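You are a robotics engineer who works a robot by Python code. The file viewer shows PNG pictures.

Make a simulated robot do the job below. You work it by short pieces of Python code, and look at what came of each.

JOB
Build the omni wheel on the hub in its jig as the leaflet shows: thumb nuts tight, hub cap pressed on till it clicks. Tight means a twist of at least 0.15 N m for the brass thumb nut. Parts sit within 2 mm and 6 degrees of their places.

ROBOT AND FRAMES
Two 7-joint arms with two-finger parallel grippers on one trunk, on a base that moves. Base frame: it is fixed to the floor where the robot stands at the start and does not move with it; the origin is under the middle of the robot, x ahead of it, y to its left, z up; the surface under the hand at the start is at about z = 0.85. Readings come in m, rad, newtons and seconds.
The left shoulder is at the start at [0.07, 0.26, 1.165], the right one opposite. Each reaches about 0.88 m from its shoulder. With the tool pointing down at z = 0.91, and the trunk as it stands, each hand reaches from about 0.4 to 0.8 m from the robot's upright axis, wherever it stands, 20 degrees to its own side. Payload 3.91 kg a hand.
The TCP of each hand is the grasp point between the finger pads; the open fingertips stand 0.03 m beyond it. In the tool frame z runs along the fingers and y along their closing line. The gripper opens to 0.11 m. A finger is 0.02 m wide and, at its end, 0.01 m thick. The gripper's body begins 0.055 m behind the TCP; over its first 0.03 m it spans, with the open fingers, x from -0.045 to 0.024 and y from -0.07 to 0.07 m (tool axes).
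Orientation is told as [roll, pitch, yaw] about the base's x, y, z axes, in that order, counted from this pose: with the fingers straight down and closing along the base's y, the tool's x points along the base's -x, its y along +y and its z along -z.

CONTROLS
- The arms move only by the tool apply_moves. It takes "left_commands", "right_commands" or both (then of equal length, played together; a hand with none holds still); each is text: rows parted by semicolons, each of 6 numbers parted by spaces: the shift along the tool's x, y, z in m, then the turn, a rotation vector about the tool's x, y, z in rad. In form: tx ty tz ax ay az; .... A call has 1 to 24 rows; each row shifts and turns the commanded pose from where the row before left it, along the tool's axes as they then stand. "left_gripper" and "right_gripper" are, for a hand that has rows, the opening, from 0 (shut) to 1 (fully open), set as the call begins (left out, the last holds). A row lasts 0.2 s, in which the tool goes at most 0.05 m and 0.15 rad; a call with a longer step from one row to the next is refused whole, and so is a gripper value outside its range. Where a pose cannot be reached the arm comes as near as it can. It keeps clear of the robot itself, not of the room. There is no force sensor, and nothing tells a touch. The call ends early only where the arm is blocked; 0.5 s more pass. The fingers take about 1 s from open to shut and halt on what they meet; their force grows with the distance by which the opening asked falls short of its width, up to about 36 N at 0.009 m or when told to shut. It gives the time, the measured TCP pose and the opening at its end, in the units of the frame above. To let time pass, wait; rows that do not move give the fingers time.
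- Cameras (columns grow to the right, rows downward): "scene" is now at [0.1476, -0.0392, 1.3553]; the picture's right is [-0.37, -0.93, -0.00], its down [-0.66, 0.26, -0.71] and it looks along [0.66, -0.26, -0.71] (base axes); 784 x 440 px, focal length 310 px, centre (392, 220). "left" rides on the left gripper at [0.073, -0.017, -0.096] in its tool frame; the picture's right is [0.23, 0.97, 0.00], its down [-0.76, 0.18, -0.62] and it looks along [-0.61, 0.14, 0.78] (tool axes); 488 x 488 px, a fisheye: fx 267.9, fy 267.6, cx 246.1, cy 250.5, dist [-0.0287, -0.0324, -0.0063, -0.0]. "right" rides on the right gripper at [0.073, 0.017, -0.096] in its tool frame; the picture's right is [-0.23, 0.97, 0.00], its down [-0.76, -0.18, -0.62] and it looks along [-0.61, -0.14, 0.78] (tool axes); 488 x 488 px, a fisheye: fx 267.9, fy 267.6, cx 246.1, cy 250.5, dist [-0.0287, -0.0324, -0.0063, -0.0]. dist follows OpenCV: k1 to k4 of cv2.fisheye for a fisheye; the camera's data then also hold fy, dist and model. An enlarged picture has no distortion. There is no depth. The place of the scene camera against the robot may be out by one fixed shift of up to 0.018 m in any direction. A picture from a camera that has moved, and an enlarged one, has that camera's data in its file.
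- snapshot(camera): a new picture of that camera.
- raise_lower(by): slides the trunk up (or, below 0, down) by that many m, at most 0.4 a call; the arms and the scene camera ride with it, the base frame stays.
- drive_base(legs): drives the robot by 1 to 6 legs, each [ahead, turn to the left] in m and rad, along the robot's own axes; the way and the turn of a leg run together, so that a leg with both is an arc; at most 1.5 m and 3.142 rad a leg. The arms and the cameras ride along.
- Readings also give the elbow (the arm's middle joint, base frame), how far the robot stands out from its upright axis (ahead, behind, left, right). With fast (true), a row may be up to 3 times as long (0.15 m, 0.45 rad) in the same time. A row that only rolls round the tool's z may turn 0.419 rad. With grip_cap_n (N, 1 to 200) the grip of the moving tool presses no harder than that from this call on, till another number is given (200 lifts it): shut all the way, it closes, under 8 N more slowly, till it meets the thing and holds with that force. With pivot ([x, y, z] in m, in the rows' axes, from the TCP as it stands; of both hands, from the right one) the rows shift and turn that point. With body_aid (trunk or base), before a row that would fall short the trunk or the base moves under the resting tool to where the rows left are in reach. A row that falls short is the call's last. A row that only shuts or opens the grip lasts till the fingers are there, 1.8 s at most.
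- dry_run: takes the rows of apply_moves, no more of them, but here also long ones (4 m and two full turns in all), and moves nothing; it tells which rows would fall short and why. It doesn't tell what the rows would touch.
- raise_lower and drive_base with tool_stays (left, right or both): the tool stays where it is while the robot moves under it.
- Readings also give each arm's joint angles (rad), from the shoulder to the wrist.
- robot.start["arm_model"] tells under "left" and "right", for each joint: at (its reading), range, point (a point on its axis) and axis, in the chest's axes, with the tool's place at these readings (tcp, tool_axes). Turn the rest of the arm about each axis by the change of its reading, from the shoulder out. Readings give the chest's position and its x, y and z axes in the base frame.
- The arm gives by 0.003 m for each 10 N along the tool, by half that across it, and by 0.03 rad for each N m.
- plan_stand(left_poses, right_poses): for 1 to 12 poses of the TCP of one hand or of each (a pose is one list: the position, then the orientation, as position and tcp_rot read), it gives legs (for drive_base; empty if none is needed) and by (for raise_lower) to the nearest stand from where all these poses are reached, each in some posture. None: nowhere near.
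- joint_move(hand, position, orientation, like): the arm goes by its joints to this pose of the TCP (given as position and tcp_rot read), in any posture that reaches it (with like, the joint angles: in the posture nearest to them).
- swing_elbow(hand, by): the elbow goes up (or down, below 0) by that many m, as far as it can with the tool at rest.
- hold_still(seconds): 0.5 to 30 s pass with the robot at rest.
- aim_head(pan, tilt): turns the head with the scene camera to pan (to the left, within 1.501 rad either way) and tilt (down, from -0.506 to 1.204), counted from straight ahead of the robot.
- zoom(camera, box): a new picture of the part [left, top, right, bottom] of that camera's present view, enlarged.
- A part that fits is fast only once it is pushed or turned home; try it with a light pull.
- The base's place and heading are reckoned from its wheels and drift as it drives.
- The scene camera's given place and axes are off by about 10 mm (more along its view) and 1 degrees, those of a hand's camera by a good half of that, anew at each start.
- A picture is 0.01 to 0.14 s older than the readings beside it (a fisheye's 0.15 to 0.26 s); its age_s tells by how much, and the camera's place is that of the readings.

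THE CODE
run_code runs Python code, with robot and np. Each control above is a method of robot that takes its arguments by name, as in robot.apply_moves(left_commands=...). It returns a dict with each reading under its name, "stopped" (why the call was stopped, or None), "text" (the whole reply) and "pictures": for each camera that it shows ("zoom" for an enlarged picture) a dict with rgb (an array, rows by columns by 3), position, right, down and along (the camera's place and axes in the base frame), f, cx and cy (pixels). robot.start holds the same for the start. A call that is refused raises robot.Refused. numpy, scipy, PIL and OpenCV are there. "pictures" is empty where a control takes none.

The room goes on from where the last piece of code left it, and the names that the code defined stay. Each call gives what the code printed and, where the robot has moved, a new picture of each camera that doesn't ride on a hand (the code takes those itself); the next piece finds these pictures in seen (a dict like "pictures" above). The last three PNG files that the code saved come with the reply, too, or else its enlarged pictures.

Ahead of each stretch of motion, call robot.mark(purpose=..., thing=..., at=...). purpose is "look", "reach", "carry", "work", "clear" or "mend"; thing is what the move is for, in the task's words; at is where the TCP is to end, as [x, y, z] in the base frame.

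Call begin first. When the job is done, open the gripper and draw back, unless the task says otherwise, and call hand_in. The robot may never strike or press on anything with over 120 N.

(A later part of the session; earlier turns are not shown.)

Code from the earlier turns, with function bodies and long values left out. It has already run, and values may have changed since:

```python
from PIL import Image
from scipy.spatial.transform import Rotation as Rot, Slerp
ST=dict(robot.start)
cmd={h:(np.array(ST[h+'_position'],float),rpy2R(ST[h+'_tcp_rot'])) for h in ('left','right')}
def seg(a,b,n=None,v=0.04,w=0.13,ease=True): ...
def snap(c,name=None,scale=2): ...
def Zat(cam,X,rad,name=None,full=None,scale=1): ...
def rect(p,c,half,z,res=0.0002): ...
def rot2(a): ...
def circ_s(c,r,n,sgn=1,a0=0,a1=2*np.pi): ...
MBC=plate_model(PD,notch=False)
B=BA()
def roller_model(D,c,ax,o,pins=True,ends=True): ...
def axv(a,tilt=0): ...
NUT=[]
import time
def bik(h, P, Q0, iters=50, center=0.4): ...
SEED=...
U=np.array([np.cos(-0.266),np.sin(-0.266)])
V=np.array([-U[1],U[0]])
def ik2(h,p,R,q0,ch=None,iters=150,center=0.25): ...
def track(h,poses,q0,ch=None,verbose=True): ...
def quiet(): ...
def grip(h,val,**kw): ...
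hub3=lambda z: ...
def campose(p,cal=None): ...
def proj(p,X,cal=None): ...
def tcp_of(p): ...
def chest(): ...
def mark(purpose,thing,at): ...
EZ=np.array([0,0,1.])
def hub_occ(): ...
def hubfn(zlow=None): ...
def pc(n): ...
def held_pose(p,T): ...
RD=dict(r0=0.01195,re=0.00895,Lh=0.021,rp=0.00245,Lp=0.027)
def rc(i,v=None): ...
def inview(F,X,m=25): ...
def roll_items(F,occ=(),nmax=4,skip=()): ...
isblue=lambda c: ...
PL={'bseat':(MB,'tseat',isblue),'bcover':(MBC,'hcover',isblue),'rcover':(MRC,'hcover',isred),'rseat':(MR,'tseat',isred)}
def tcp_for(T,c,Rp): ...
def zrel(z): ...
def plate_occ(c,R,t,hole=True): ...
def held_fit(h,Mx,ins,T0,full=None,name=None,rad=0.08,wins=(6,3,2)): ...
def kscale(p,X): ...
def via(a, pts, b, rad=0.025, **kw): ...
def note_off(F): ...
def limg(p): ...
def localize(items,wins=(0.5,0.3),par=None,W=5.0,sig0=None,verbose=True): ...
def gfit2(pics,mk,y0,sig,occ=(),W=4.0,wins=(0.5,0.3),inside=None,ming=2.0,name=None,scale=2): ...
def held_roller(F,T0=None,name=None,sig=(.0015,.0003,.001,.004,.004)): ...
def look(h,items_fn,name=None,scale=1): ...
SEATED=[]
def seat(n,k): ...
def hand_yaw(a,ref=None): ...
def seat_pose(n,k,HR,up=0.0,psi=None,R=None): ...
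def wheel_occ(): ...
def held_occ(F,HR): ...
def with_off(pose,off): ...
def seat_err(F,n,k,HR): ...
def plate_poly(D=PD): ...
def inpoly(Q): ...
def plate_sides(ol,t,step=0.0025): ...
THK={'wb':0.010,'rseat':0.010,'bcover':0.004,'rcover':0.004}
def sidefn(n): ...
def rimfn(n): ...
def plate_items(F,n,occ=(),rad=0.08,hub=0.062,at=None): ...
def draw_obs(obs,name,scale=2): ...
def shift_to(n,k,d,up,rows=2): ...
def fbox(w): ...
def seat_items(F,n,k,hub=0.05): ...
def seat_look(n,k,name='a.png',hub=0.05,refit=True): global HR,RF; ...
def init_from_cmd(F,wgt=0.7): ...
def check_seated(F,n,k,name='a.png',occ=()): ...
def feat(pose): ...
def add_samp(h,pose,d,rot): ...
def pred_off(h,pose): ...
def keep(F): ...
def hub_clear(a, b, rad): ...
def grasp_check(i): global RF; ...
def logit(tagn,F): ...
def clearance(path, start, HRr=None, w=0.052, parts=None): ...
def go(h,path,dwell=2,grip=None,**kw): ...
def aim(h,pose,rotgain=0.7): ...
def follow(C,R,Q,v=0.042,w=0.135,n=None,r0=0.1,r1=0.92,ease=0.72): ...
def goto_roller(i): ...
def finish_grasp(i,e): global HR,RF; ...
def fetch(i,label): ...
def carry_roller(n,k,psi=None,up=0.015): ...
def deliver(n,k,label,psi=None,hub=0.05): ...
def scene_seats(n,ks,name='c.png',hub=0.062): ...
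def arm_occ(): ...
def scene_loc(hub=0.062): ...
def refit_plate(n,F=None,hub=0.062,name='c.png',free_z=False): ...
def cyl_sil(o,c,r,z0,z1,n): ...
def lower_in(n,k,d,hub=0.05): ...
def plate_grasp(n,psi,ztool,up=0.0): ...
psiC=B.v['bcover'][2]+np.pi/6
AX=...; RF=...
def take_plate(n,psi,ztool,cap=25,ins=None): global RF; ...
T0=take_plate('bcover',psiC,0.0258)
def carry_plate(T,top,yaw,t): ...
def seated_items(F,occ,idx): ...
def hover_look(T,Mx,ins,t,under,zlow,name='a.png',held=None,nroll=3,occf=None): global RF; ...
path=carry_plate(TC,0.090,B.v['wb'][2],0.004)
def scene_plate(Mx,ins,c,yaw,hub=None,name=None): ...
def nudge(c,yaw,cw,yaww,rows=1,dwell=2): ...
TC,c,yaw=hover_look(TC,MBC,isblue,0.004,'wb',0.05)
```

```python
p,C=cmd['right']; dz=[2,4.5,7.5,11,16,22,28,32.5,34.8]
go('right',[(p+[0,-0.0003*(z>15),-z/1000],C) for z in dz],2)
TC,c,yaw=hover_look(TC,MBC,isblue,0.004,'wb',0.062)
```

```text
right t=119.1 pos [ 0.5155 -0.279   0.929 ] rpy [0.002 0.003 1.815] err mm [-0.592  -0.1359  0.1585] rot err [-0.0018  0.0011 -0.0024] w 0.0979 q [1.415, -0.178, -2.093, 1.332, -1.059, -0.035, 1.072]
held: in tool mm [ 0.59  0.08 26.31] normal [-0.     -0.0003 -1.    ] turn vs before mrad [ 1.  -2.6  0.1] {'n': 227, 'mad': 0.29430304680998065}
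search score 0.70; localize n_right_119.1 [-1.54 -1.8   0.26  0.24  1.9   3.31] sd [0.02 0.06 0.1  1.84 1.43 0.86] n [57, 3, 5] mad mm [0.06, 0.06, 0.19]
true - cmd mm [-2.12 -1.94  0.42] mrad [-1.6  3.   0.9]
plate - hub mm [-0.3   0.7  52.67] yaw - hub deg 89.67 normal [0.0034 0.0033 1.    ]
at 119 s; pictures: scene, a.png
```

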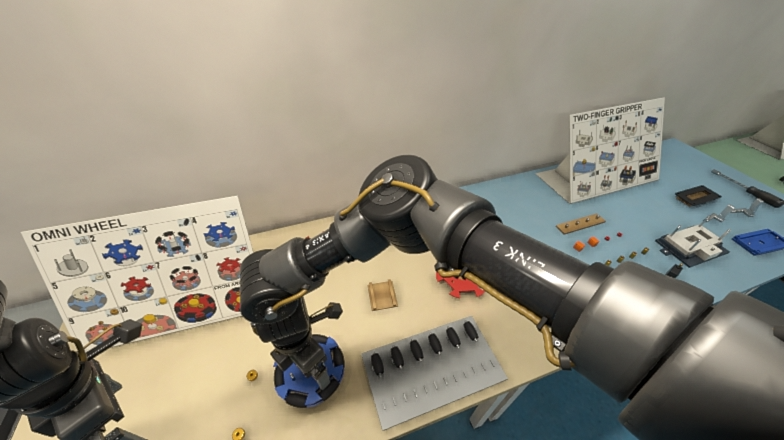

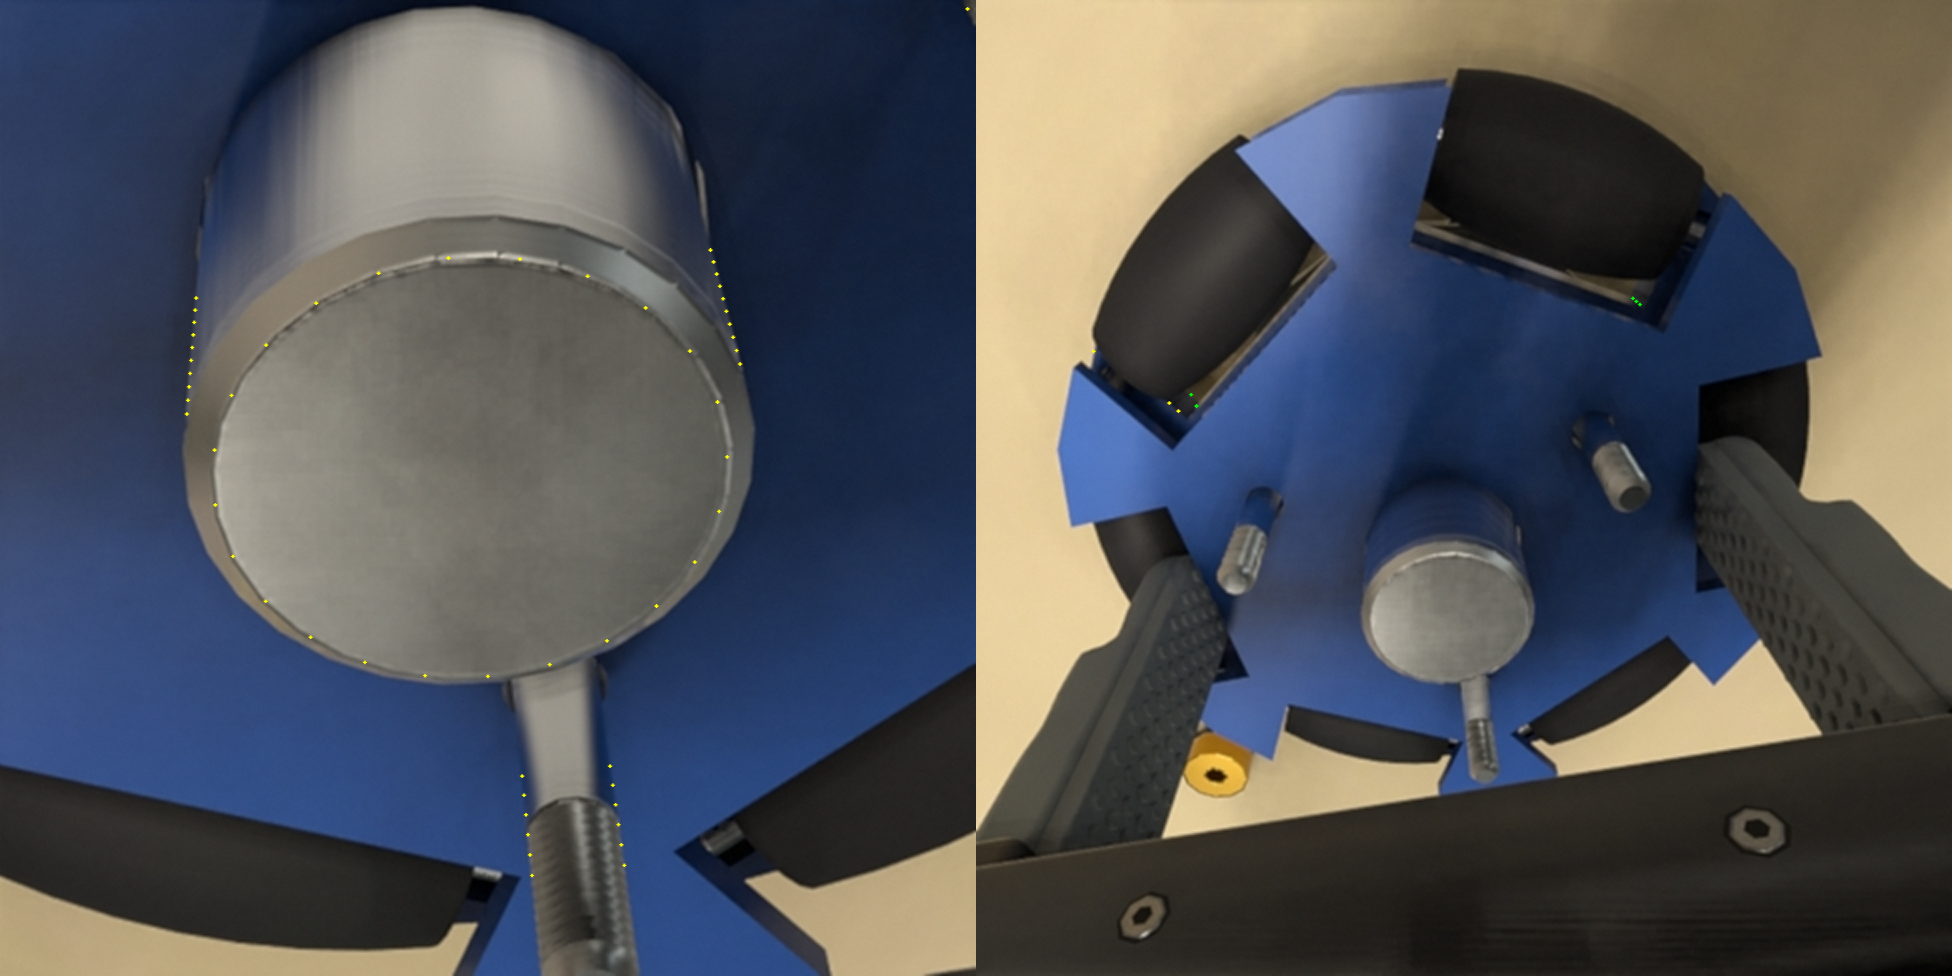

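```python
nudge(c,yaw,hub3(zrel(0.0527))+[0.00015,-0.0006,0],yaw)
TC,c,yaw=hover_look(TC,MBC,isblue,0.004,'wb',0.062)
y=scene_plate(MBC,isblue,c,yaw,name='b.png')
```

```text
right t=120.0 pos [ 0.5149 -0.2782  0.9323] rpy [0.002 0.001 1.815] err mm [-1.6436  1.9605  3.4262] rot err [ 0.0001  0.0016 -0.0024] w 0.0979 q [1.417, -0.173, -2.091, 1.337, -1.058, -0.037, 1.072]
held: in tool mm [ 0.58  0.08 26.31] normal [-0.     -0.0003 -1.    ] turn vs before mrad [-0.  -0.  -0.3] {'n': 221, 'mad': 0.28657257607249226}
search score 0.64; localize n_right_120.0 [-1.09 -3.22 -2.19 -0.3   2.12  6.36] sd [0.03 0.06 0.1  1.74 1.49 0.98] n [59, 13, 6] mad mm [0.07, 0.11, 0.15]
true - cmd mm [-2.72 -1.26  1.23] mrad [-0.2  3.7  4. ]
plate - hub mm [-0.48  0.13 53.51] yaw - hub deg 89.86 normal [0.0041 0.0019 1.    ]
search score 0.51; localize n_scene_120.0 [-0.43  0.15 -0.2  -0.19 -0.14 -0.01] sd [0.86 0.66 0.64 0.95 1.2  0.32] n [0, 123, 46, 44] mad mm [None, 0.05, 0.06, 0.07]
scene: plate - hub mm [-0.93  0.84 53.44] yaw - hub deg 89.69 {'score': 0.83, 'n': [131], 'mad': 0.056, 'sd': [0.14, 0.04, 0.31, 0.89, 2.33, 2.77]}
at 120 s; pictures: scene, a.png, b.png
```

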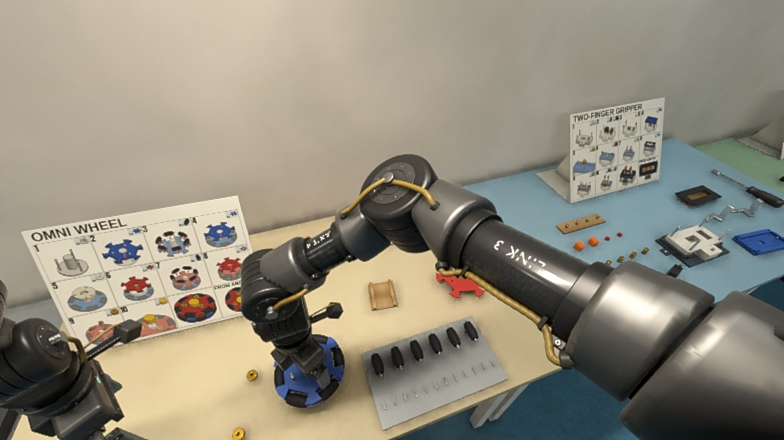

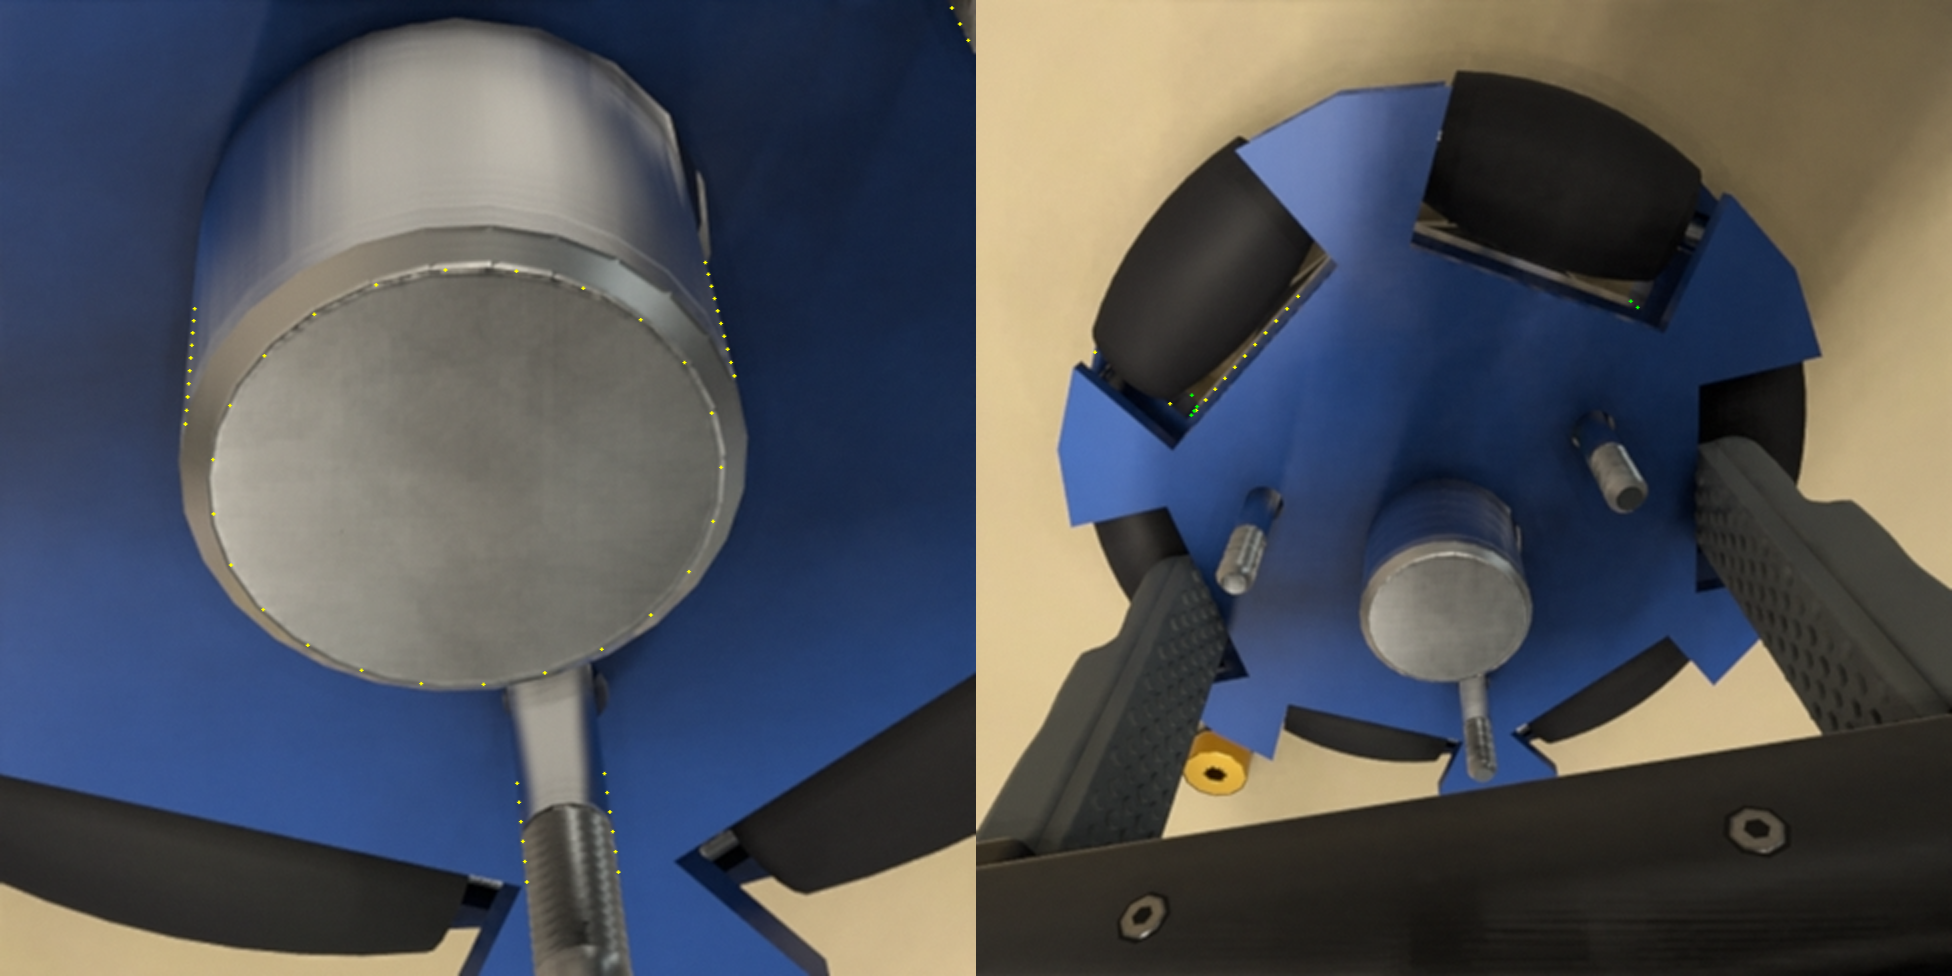

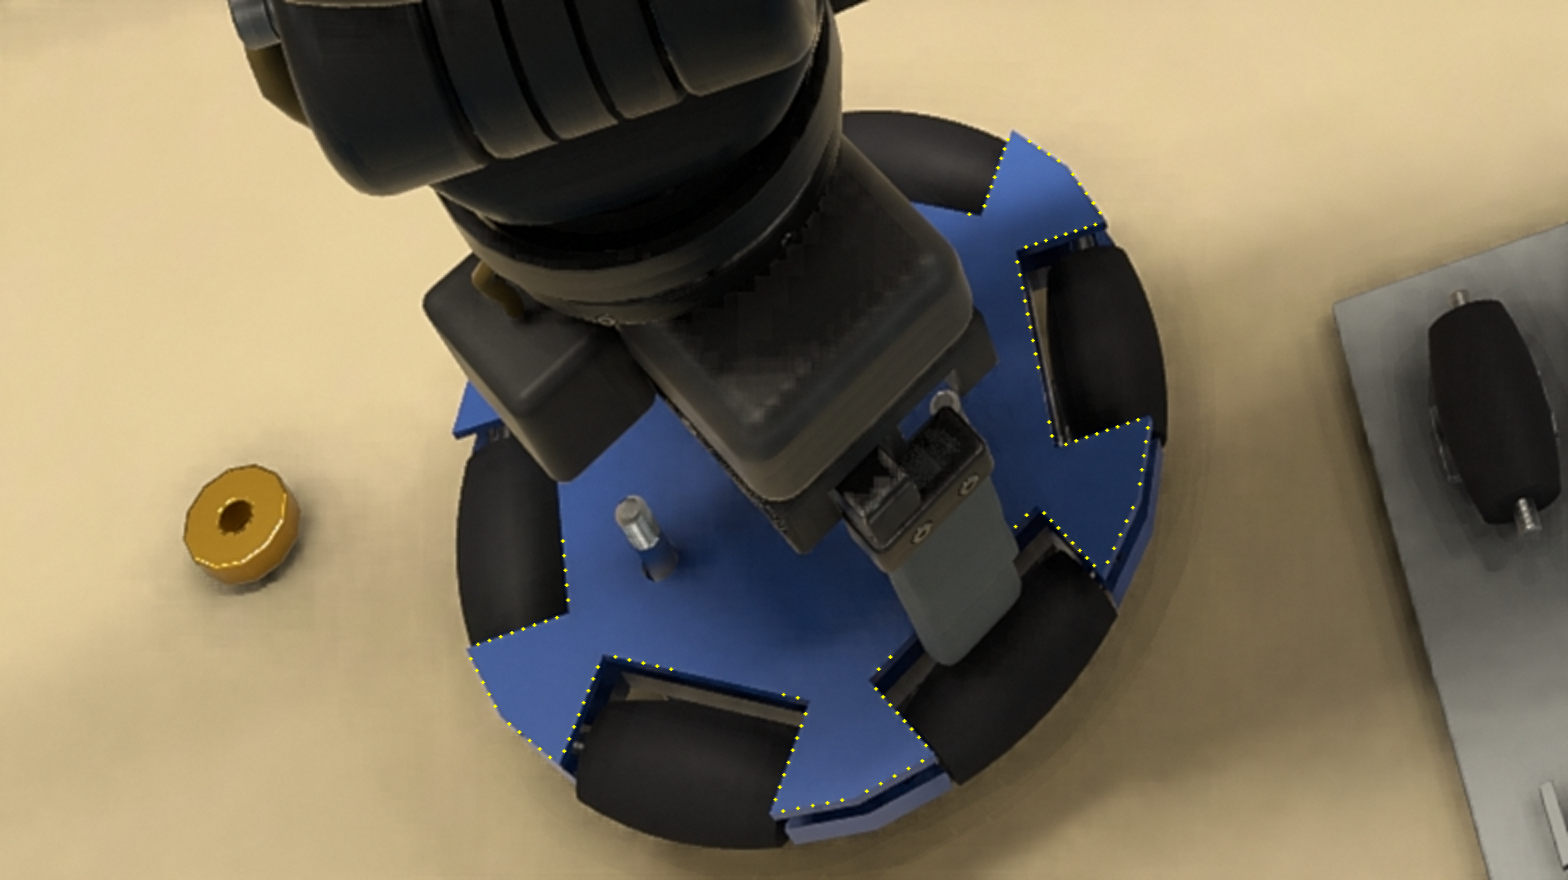

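```python
p,C=cmd['right']; go('right',[(p+[0.0012,-0.0012,-0.0006],C)],2)
TC,c,yaw=hover_look(TC,MBC,isblue,0.004,'wb',0.062,name=None)
y=scene_plate(MBC,isblue,c,yaw); quiet()
```

```text
right t=120.9 pos [ 0.5154 -0.2811  0.929 ] rpy [0.003 0.001 1.815] err mm [-2.4331  0.2619  0.7262] rot err [-0.0001  0.0026 -0.0024] w 0.0979 q [1.415, -0.175, -2.094, 1.325, -1.056, -0.03, 1.063]
held: in tool mm [ 0.59  0.06 26.3 ] normal [ 0.0007 -0.0015 -1.    ] turn vs before mrad [-1.2 -0.7 -0.1] {'n': 222, 'mad': 0.26895482694271466}
search score 0.69; localize n_right_120.9 [-0.46 -0.63 -0.6   0.87  2.76  6.3 ] sd [0.02 0.07 0.11 1.97 1.55 0.88] n [54, 2, 4] mad mm [0.06, 0.02, 0.2]
true - cmd mm [-2.89 -0.37  0.12] mrad [0.7 5.3 3.9]
plate - hub mm [ 0.54 -0.16 51.81] yaw - hub deg 89.86 normal [0.0071 0.0006 1.    ]
search score 0.49; localize n_scene_120.9 [-0.46  0.01  0.06 -0.06 -0.   -0.03] sd [0.87 0.65 0.63 0.93 1.21 0.32] n [0, 118, 44, 45] mad mm [None, 0.06, 0.05, 0.07]
scene: plate - hub mm [ 0.68  0.19 51.89] yaw - hub deg 89.67 {'score': 0.86, 'n': [124], 'mad': 0.052, 'sd': [0.14, 0.04, 0.31, 0.92, 2.31, 2.76]}
at 121 s; pictures: scene, q.png
```

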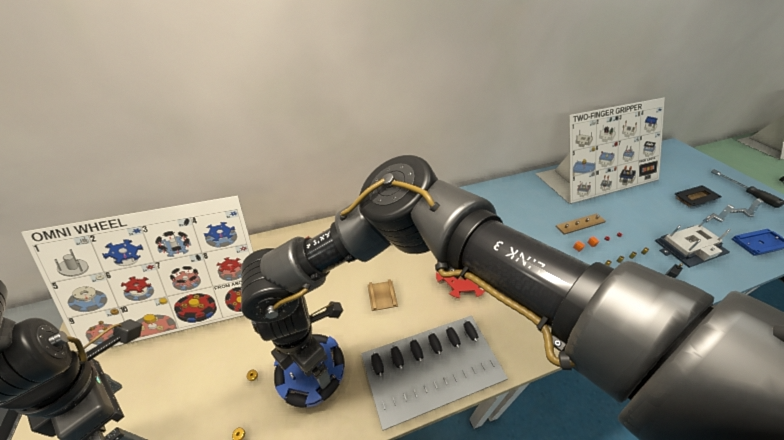

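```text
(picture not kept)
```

```python
p,C=cmd['right']; go('right',[(p+[-0.0008,-0.00055,0],C)],2)
TC,c,yaw=hover_look(TC,MBC,isblue,0.004,'wb',0.062,name=None)
y=scene_plate(MBC,isblue,c,yaw)
t=(0.6*c[:2]+0.4*y[:2]-B.v['wb'][:2])*1000; th=(0.5*yaw+0.5*y[3]-B.v['wb'][2])*63
axs=[0.45,-0.55,-0.03,-0.5,0.9,-0.75]
print(t,th,[round(float(t@[-np.sin(seat('wb',k)[1]),np.cos(seat('wb',k)[1])]+th-axs[k]),2) for k in range(6)]); quiet()
```

```text
right t=121.5 pos [ 0.5157 -0.2806  0.9292] rpy [0.002 0.    1.815] err mm [-1.3349  1.313   0.9262] rot err [ 0.0011  0.0019 -0.0024] w 0.0979 q [1.415, -0.169, -2.093, 1.332, -1.054, -0.035, 1.063]
held: in tool mm [ 0.6   0.06 26.3 ] normal [ 0.0009 -0.0013 -1.    ] turn vs before mrad [ 0.2 -0.3 -0.1] {'n': 219, 'mad': 0.2716843211284986}
search score 0.70; localize n_right_121.5 [-0.99 -1.66 -0.88  1.55  1.52  3.9 ] sd [0.02 0.07 0.1  1.83 1.87 1.05] n [54, 0, 6] mad mm [0.06, None, 0.31]
true - cmd mm [-2.32 -0.35  0.05] mrad [2.7 3.4 1.5]
plate - hub mm [ 0.36 -0.65 51.74] yaw - hub deg 89.73 normal [ 0.005  -0.0016  1.    ]
search score 0.52; localize n_scene_121.5 [-0.53  0.09 -0.02 -0.07 -0.24 -0.07] sd [0.84 0.65 0.63 0.94 1.17 0.32] n [0, 123, 42, 45] mad mm [None, 0.05, 0.04, 0.08]
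scene: plate - hub mm [ 0.56 -0.93 51.8 ] yaw - hub deg 89.65 {'score': 0.85, 'n': [125], 'mad': 0.053, 'sd': [0.14, 0.04, 0.32, 0.91, 2.36, 2.78]}
[ 0.6335 -0.3182] 0.07491775496266317 [-1.07, 0.39, 0.57, 1.27, -0.59, 0.36]
at 122 s; pictures: scene, q.png
```

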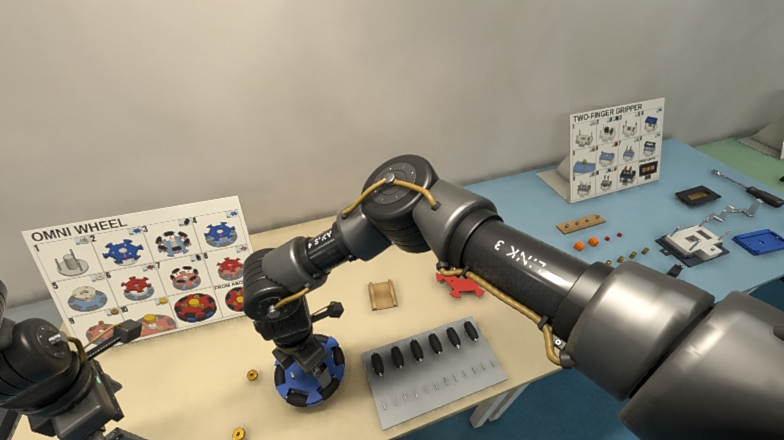

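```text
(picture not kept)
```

```python
cC,RC=held_pose(RF,TC); po=plate_occ(cC,RC,0.004); ims=[]
for k in(3,4,0,1):
    s_,a=seat('wb',k); p=Zat('right',s_+[0,0,0.005],0.034,full=RF)
    def mk(y,o):
        cc=s_+rot2(a)@y[:3]; ax=rot2(a)@np.array([-y[3],1,0]); X,T=roller_model(RD,cc,ax,o,pins=False,ends=False); e2=np.cross(EZ,ax); L=[X];M_=[T]
        for sg in(1,-1):
            t=np.linspace(-1.3,1.3,12); rad=np.cos(t)[:,None]*EZ+np.sin(t)[:,None]*e2; L.append(cc+sg*0.021*ax+0.00895*rad); M_.append(np.cross(ax,rad))
        return np.vstack(L),np.vstack(M_)
    y,q=gfit2([p],mk,[0,0,-0.0005,0],[.0004,.001,.0005,.006],occ=po+hub_occ(),name='t.png',scale=1); ims.append(np.array(Image.open('t.png')))
    ac=np.arctan2(RC[1,0],RC[0,0])+k*np.pi/3; rel=(s_+rot2(a)@y[:3]-cC)@rot2(ac)
    print(k,np.round(y*1000,2),'roller along its axle from the cover gap centre %.2f mm'%(rel[1]*1000),q)
Image.fromarray(np.hstack(ims)).save('a.png')
```

```text
3 [-0.64 -0.17 -0.26  1.49] roller along its axle from the cover gap centre -0.87 mm {'score': 0.88, 'n': [32], 'mad': 0.06, 'sd': [0.02, 0.07, 0.19, 1.69]}
4 [-0.45  0.8  -0.74 -4.25] roller along its axle from the cover gap centre 0.43 mm {'score': 0.93, 'n': [32], 'mad': 0.045, 'sd': [0.02, 0.11, 0.18, 1.67]}
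0 [ 0.01  0.57 -0.46 -0.93] roller along its axle from the cover gap centre 1.03 mm {'score': 1.06, 'n': [5], 'mad': 0.022, 'sd': [0.32, 0.59, 0.32, 5.85]}
1 [ 0.29 -0.04 -0.05  0.08] roller along its axle from the cover gap centre 0.09 mm {'score': 1.06, 'n': [5], 'mad': 0.022, 'sd': [0.31, 0.59, 0.33, 5.84]}
at 122 s; pictures: t.png, a.png
```

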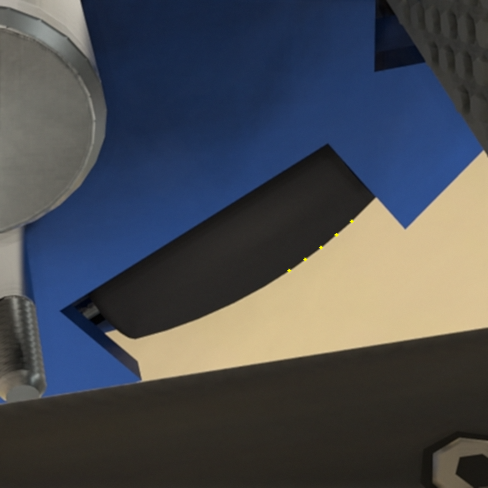

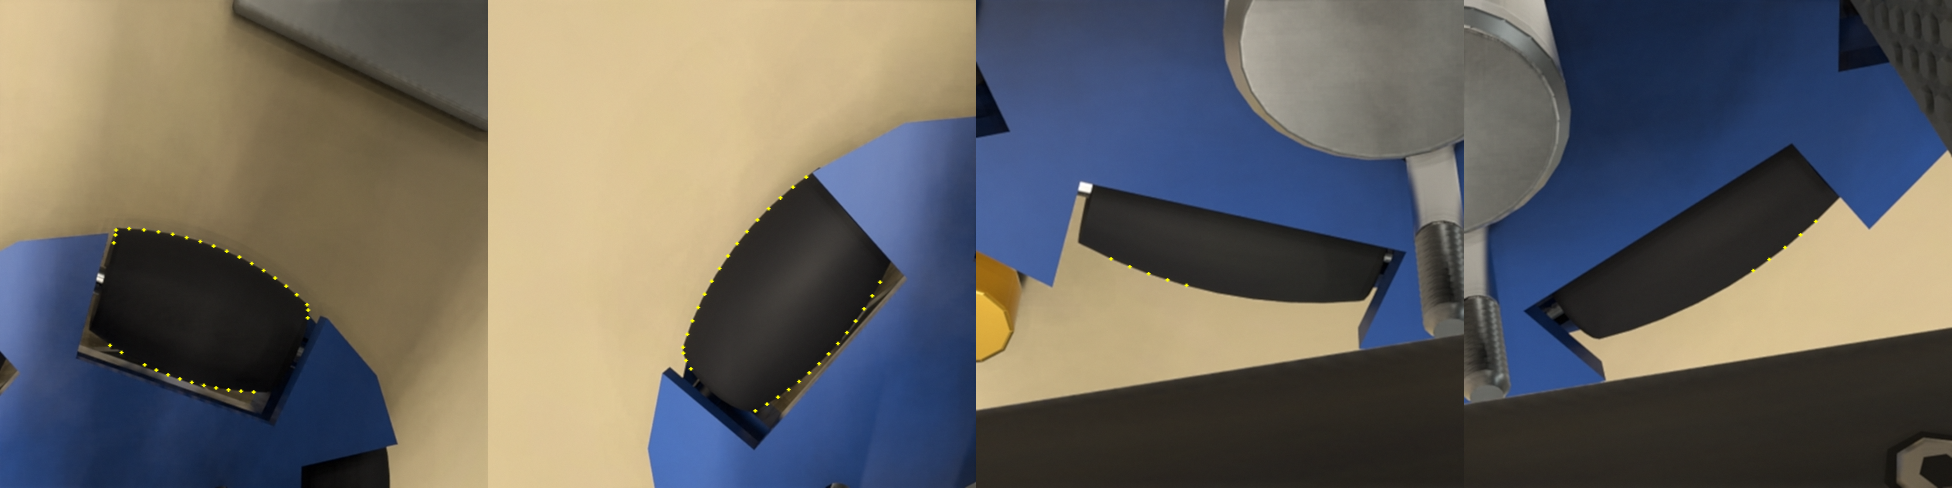

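```python
p,C=cmd['right']; go('right',[(p+[-0.00055,0.0001,0],C)],1)
TC,c,yaw=hover_look(TC,MBC,isblue,0.004,'wb',0.062,name=None)
mark('clear','blue cover plate',p+[0,0,0.05])
grip('right',1.0); time.sleep(0.5)
RF=snap('right'); init_from_cmd(RF)
ob=localize([(Zat('right',hub3(zrel(0.07)),0.05,full=RF),hubfn(0.06),None,wheel_occ())]); note_off(RF)
def fit_top(F,Mx,ins,top,yaw,name='a.png',sz=0.003,occ=()):
    p=Zat(F['cam'],hub3(zrel(top)),0.08,full=F)
    def mk(y,o):
        R=Rot.from_rotvec([y[4],y[5],0]).as_matrix()@rot2(y[3]); return Mx[0][:-62]@R.T+y[:3],Mx[1][:-62]@R.T
    y,q=gfit2([p],mk,np.r_[hub3(zrel(top)),yaw,0,0],[.0008,.0008,sz,.01,.03,.03],occ=wheel_occ()+list(occ),inside=ins,name=name,W=6)
    print('top - hub mm',np.round((y[:3]-hub3(zrel(0)))*1000,2),'yaw - hub deg %.2f'%np.degrees(y[3]-B.v['hub'][2]),'tilt mrad',np.round(y[4:]*1000,1),q); return y
y=fit_top(RF,MBC,isblue,0.0436,B.v['wb'][2])
```

```text
right t=122.0 pos [ 0.5152 -0.2806  0.929 ] rpy [0.    0.001 1.82 ] err mm [-1.2849  1.2112  0.7262] rot err [ 0.0006 -0.0003  0.0026] w 0.0979 q [1.415, -0.169, -2.093, 1.335, -1.054, -0.038, 1.066]
held: in tool mm [ 0.6   0.06 26.3 ] normal [ 0.0009 -0.0014 -1.    ] turn vs before mrad [-0.1  0.   0.1] {'n': 218, 'mad': 0.2729872513632926}
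search score 0.68; localize n_right_122.0 [-0.51 -1.61 -0.76  0.93  1.58 -0.7 ] sd [0.02 0.07 0.11 1.88 1.88 1.09] n [53, 0, 7] mad mm [0.07, None, 0.6]
true - cmd mm [-1.79 -0.4  -0.03] mrad [1.6 1.3 1.9]
plate - hub mm [ 0.39 -0.63 51.66] yaw - hub deg 89.75 normal [ 0.0029 -0.0005  1.    ]
right t=122.6 pos [ 0.5145 -0.2817  0.9292] rpy [0.001 0.001 1.82 ] err mm [-1.9809  0.1087  0.9262] rot err [0.0004 0.0006 0.0026] w 0.1103 q [1.415, -0.169, -2.093, 1.335, -1.056, -0.037, 1.066]
search score 0.69; localize n_right_122.6 [-0.35 -0.53 -0.84  0.18 -1.4   0.73] sd [0.02 0.04 0.08 2.1  1.64 1.02] n [100] mad mm [0.08]
true - cmd mm [-2.33 -0.43  0.09] mrad [ 0.6 -0.8  3.4]
top - hub mm [-0.12 -0.24 43.58] yaw - hub deg 89.74 tilt mrad [0.5 0.9] {'score': 0.91, 'n': [187], 'mad': 0.056, 'sd': [0.04, 0.03, 0.07, 0.67, 1.69, 1.76]}
at 123 s; pictures: scene, a.png
```

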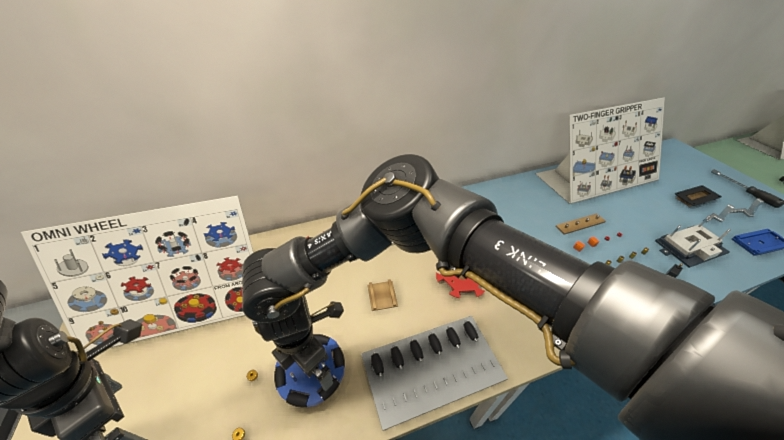

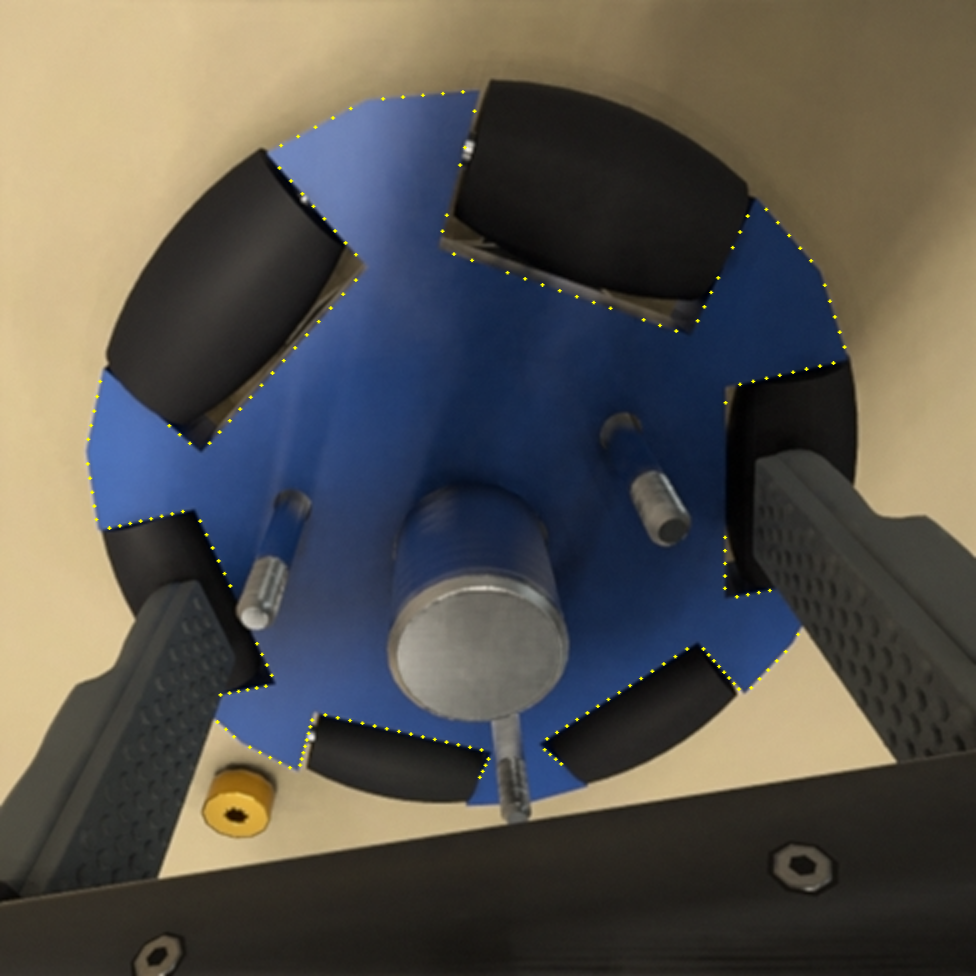

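```python
B.add('wbc',[y[0],y[1],y[3]],[.001,.001,.01]); B.add('hbc',[y[2]-B.v['zt'][0]],0.001); PL['wbc']=(MBC,'hbc',isblue); THK['wbc']=0.004
SF=scene_loc(0.06)
def spacer_model(y,o,zt_=None,t=0.012):
    z=(B.v['zt'][0]+t) if zt_ is None else zt_; L=[circ_s([y[0],y[1],z],0.044,48),circ_s([y[0],y[1],z],0.0154,24,-1)]
    for k in range(3): a=y[2]+k*2*np.pi/3; L.append(circ_s([y[0]+0.036*np.cos(a),y[1]+0.036*np.sin(a),z],0.00355,10,-1))
    return np.vstack([a[0] for a in L]),np.vstack([a[1] for a in L])
psp=Zat('scene',[0.765,-0.657,0.862],0.055,full=SF); Image.fromarray(rect(psp,[0.765,-0.657],0.06,zrel(0.012),0.0002)).save('a.png')
cp,cR=chest(); P0=cp[:2].copy(); hd0=np.arctan2(cR[1,0],cR[0,0]); print(P0,hd0,P0@U,P0@V)
TASK={'spacer':[0.765,-0.657,0.883],'rseat':[*B.v['rseat'][:2],0.882],'cap':[0.714,-0.812,0.89],'rcover':[*B.v['rcover'][:2],0.894],'hub':[*hub3(0.93)],'hubhi':[*hub3(0.985)]}
for i in(6,8,9,11): TASK[f'r{i}']=[*rc(i)[:2],0.90]; TASK[f'r{i}hi']=[*rc(i)[:2],0.955]
for k in range(6): a=B.v['hub'][2]+k*np.pi/3; TASK[f's{k}']=[*(hub3(0.0)[:2]+0.063*np.array([np.cos(a),np.sin(a)])),0.96]
for j in range(3): TASK[f'n{j}']=[*NUT[j][:2],0.885]
names=list(TASK); Pts=np.array([TASK[n] for n in names]); print('          ',' '.join('%6s'%n for n in names))
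for fw in(0,0.02):
  for hd in(0.35,0.45,0.55):
    for H in(1.34,1.375,1.41):
        Q=(Pts-np.r_[P0+fw*np.array([np.cos(0.1),np.sin(0.1)]),H])@rot2(hd)
        Qs,err,mg,el=bik('right',Q,np.tile(SEED['B'],(len(Q),1)).astype(float),100)
        print(fw,hd,'%.3f'%H,' '.join('     .' if e>1e-3 else '%4d/%d'%(m.min()*100,m.argmin()+1) for e,m in zip(err,mg)))
```

```text
search score 0.53; localize n_scene_122.6 [-0.49  0.33 -0.11 -0.28 -0.2   0.05] sd [0.84 0.65 0.63 0.94 1.17 0.32] n [0, 122, 0, 45, 46] mad mm [None, 0.05, None, 0.07, 0.05]
[ 0.0566 -0.2124] -0.21788718604696117 0.11044138419539813 -0.19002642772863665
           spacer  rseat    cap rcover    hub  hubhi     r6   r6hi     r8   r8hi     r9   r9hi    r11  r11hi     s0     s1     s2     s3     s4     s5     n0     n1     n2
0 0.35 1.340   41/3      .    7/3   66/5   39/5   34/4   29/4   16/4   19/4    4/4   17/4    2/4   21/4    6/4   39/5   40/5   40/5   24/4   19/4   36/4   21/2   40/5   43/5
0 0.35 1.375   25/3      .      .   76/5   41/5   39/5   38/4   24/4   29/4   13/4   27/4   11/4   31/4   15/4   41/5   41/5   40/5   32/4   27/4   39/5   20/2   40/5   44/5
0 0.35 1.410    0/3      .      .   84/5   43/5   40/5   47/4   33/4   39/4   23/4   38/4   21/4   42/4   25/4   43/5   42/5   41/5   39/5   36/4   41/5   17/2   41/5   45/5
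0 0.45 1.340   51/5   36/3   26/3   80/4   36/4   25/4   29/4   16/4   17/4    2/4   14/4      .   15/4    0/4   37/5   39/5   36/4   15/4   11/4   28/4   35/2   41/5   43/5
0 0.45 1.375   50/4   16/3   13/3   87/4   40/5   32/4   37/4   24/4   27/4   11/4   24/4    8/4   26/4    9/4   40/5   40/5   39/5   23/4   19/4   36/4   34/2   42/5   45/5
0 0.45 1.410   31/3      .      .   90/3   43/5   39/5   47/4   32/4   37/4   21/4   35/4   18/4   37/4   20/4   42/5   42/5   40/5   33/4   29/4   41/5   32/2   43/5   47/5
0 0.55 1.340   53/5   47/5   40/4   73/3   28/4   16/4   30/4   18/4   16/4    2/4   12/4      .   11/4      .   35/5   37/5   27/4    7/4    3/4   20/4   41/5   41/5   43/5
0 0.55 1.375   63/5   48/3   27/4    9/3   37/4   23/4   39/4   25/4   26/4   11/4   22/4    6/4   21/4    5/4   38/5   39/5   34/4   16/4   12/4   28/4   41/5   42/5   45/5
0 0.55 1.410   47/4   28/3      .   87/3   43/5   32/4   48/4    7/3   36/4   20/4   33/4   16/4   32/4   15/4   42/5   42/5   40/5   25/4   22/4   37/4   42/5   44/5   48/5
0.02 0.35 1.340   48/5   33/3   29/3   71/5   39/4   27/4   26/4   13/4   15/4      .   13/4      .   16/4    0/4   39/5   40/5   39/4   18/4   13/4   29/4   22/2   40/5   42/5
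0.02 0.35 1.375   51/3   11/3   16/3   81/5   40/5   34/4   35/4   21/4   25/4    9/4   23/4    7/4   26/4   10/4   40/5   41/5   40/5   26/4   21/4   37/4   21/2   40/5   43/5
0.02 0.35 1.410   32/3      .      .   89/5   42/5   39/5   45/4   30/4   36/4   19/4   34/4   17/4   37/4   20/4   42/5   42/5   40/5   35/4   31/4   41/5   19/2   40/5   45/5
0.02 0.45 1.340   50/5   46/5   46/4   75/4   30/4   18/4   26/4   14/4   14/4      .   10/4      .   10/4      .   37/5   39/5   30/4   10/4    5/4   21/4   34/2   40/5   43/5
0.02 0.45 1.375   57/5   48/3   35/4   83/4   39/4   25/4   35/4   22/4   23/4    8/4   20/4    4/4   21/4    4/4   39/5   40/5   37/4   18/4   14/4   29/4   34/2   41/5   44/5
0.02 0.45 1.410   52/4   26/3      .   89/3   42/5   34/4   45/4   30/4   34/4   18/4   31/4   14/4   33/4   15/4   42/5   42/5   40/5   28/4   23/4   38/4   32/2   42/5   46/5
0.02 0.55 1.340   54/5   47/5   54/4   69/3   22/4   10/4   13/3   16/4   14/4    0/4    9/4      .    6/4      .   32/4   35/4   21/4    2/4      .   14/4   41/5   40/5   43/5
0.02 0.55 1.375   62/5   52/5   44/4   11/3   31/4   17/4    5/3   24/4   23/4    8/4   19/4    3/4   17/4    0/4   38/5   39/5   29/4   11/4    7/4   22/4   41/5   41/5   45/5
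0.02 0.55 1.410   64/4   55/4   15/4   85/3   41/4   26/4   47/4    8/3   33/4   18/4   30/4   13/4   29/4   11/4   42/5   41/5   38/4   21/4   17/4   31/4   42/5   43/5   47/5
at 123 s; pictures: a.png
```

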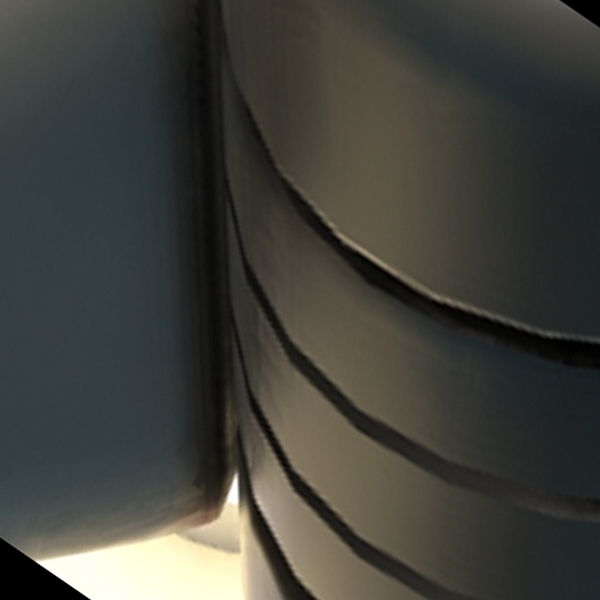

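```python
q=np.array(ST['right_joint angles']); H=chest()[0][2]
for stay in([*hub3(0.99)],[0.58,-0.40,0.99],[0.63,-0.50,0.98]):
    R_=cmd['right'][1]; q1,_,_=track('right',seg(cmd['right'],(np.array(stay),R_),n=10),q,verbose=False); worst=9
    for hd in np.linspace(hd0,0.55,16):
        ch=(np.r_[P0,H],rot2(hd)); q1,err,mg,el=ik2('right',stay,R_,q1,ch,30,0.02); worst=min(worst,mg.min())
    print(np.round(stay,2),'after turn',q1.round(2),'worst %.2f'%worst)
    q2,_,_=track('right',seg((np.array(stay),R_),(np.array(TASK['spacer']),R_),n=15),q1,ch)
print(ST['trunk travel left (down, up)'])
quiet()
```

```text
[ 0.51 -0.28  0.99] after turn [ 1.57  0.77 -2.18  2.27 -1.08 -0.38  1.7 ] worst 0.25
track q [ 1.2   1.09 -2.35  0.76 -0.54  0.55  0.36] min margins [1.4  1.24 0.22 0.27 0.41 1.46 1.4 ] err 0.0000 elbow [ 0.57 -0.59  1.29]
[ 0.58 -0.4   0.99] after turn [ 1.58  1.2  -2.14  2.13 -1.08 -0.28  1.16] worst 0.38
track q [ 1.17  1.1  -2.28  0.75 -0.59  0.54  0.31] min margins [1.39 1.24 0.29 0.42 0.4  1.47 1.91] err 0.0000 elbow [ 0.57 -0.59  1.29]
[ 0.63 -0.5   0.98] after turn [ 1.54  1.41 -2.09  1.88 -1.05 -0.16  0.73] worst 0.37
track q [ 1.15  1.1  -2.22  0.73 -0.63  0.53  0.28] min margins [1.43 1.15 0.34 0.67 0.43 1.48 2.31] err 0.0000 elbow [ 0.57 -0.59  1.29]
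[-0.895, 0.045]
at 123 s; pictures: q.png
```

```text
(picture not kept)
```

```python
F=snap('scene','a.png',2)
sp=np.array([0.765,-0.657,zrel(0.012)])
Zat('scene',sp,0.06,'b.png',full=F)
Zat('scene',np.array([0.714,-0.812,zrel(0.01)]),0.04,'c.png',full=F)
print(B.v['stand1'],B.v['stand0'],ST['robot x, y, heading'],ST['trunk travel left (down, up)'],ST['stands out'])
```

```text
[0.0008 0.0041 0.0036] [-0. -0. -0.] [0.0565, -0.2172, -0.223] [-0.895, 0.045] [0.53, 0.284, 0.579, 0.326]
at 123 s; pictures: a.png, b.png, c.png
```

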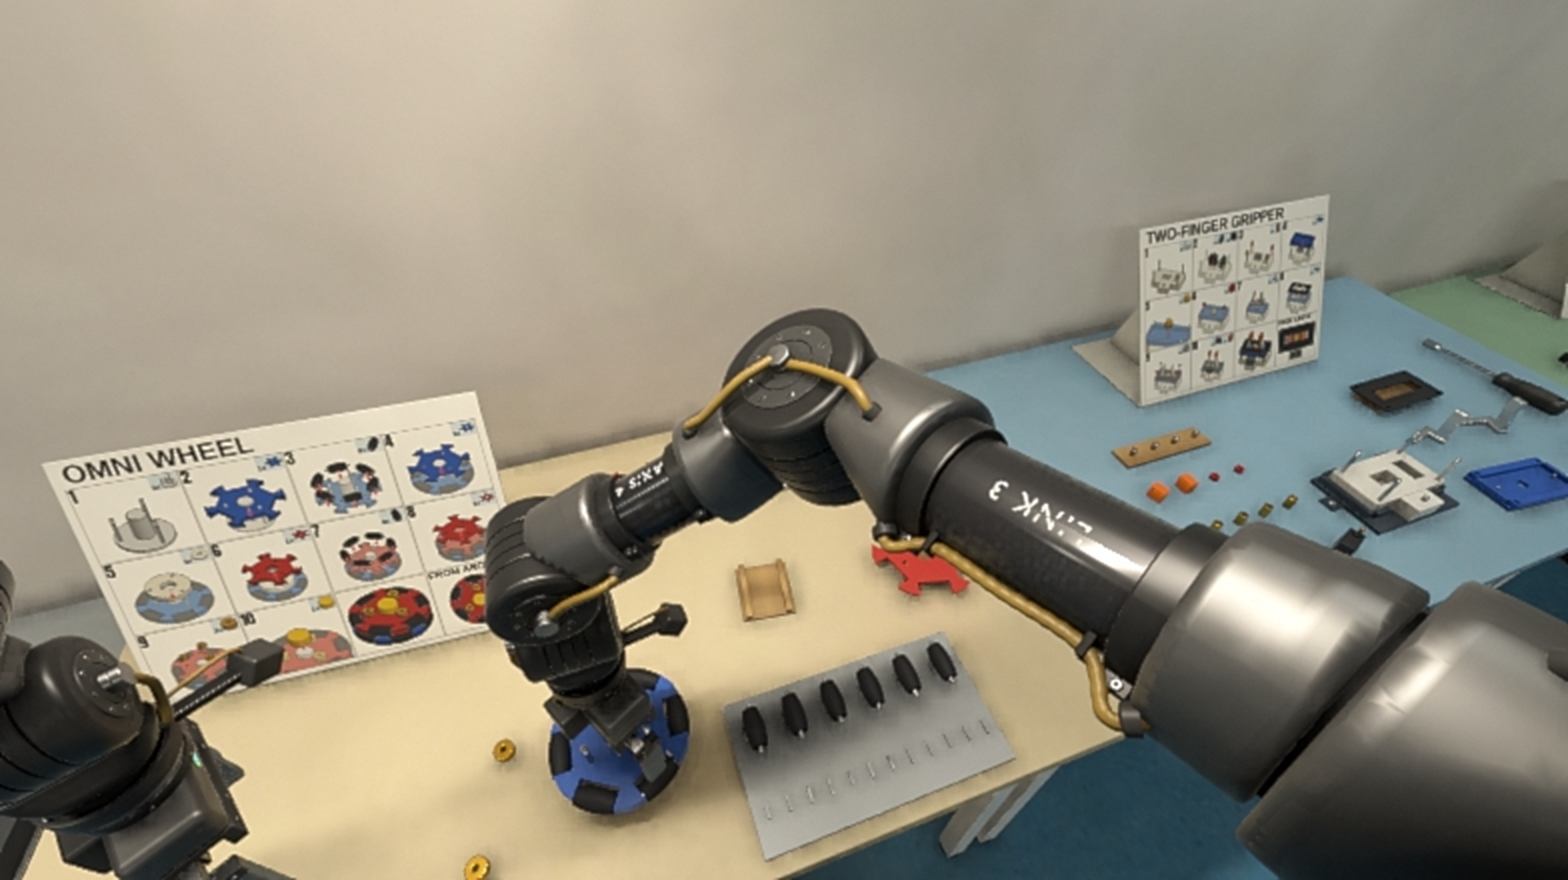

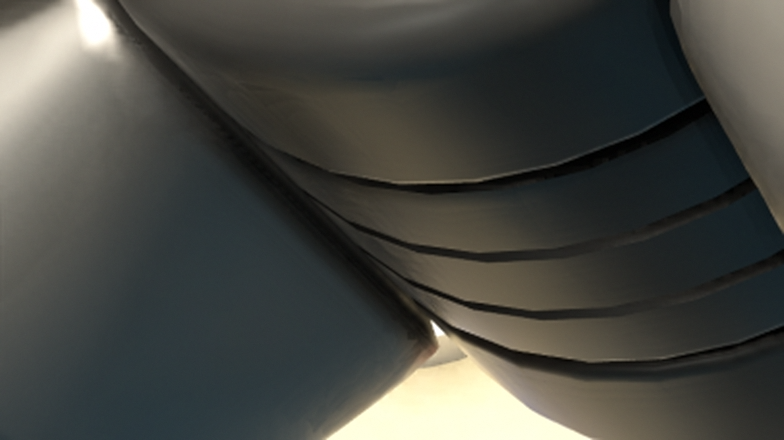

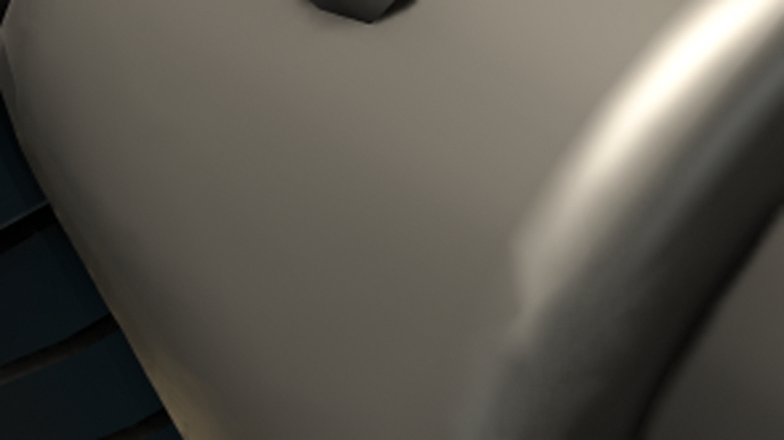

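```python
found=[]
def isp(x): return isinstance(x,dict) and 'rgb' in x and 'cam' in x
for k,v in list(globals().items()):
    L=[]
    if isp(v): L=[(k,v)]
    elif isinstance(v,(list,tuple)): L=[(f'{k}[{i}]',x) for i,x in enumerate(v) if isp(x)]
    elif isinstance(v,dict): L=[(f'{k}[{i!r}]',x) for i,x in v.items() if isp(x)]
    for n,p in L:
        try:
            uv=proj(p,sp)[0]; H,W=p['rgb'].shape[:2]; o,Rc=campose(p)
            if 0<uv[0]<W and 0<uv[1]<H and (sp-o)@Rc[:,2]>0: found.append((n,p['cam'],round(float(kscale(p,sp[None])),2),uv.round()))
        except Exception as e: pass
for f in found: print(f)
Fr=snap('right','a.png',2); print(proj(Fr,sp))
quiet()
```

```text
('S0', 'scene', 0.37, array([513., 153.]))
('SF', 'scene', 0.32, array([389., 233.]))
('F', 'scene', 0.32, array([389., 233.]))
('psp', 'scene', 3.97, array([392., 216.]))
('allp[2]', 'right', 0.48, array([222., 324.]))
[[121.8823  69.2517]]
at 123 s; pictures: a.png, q.png
```

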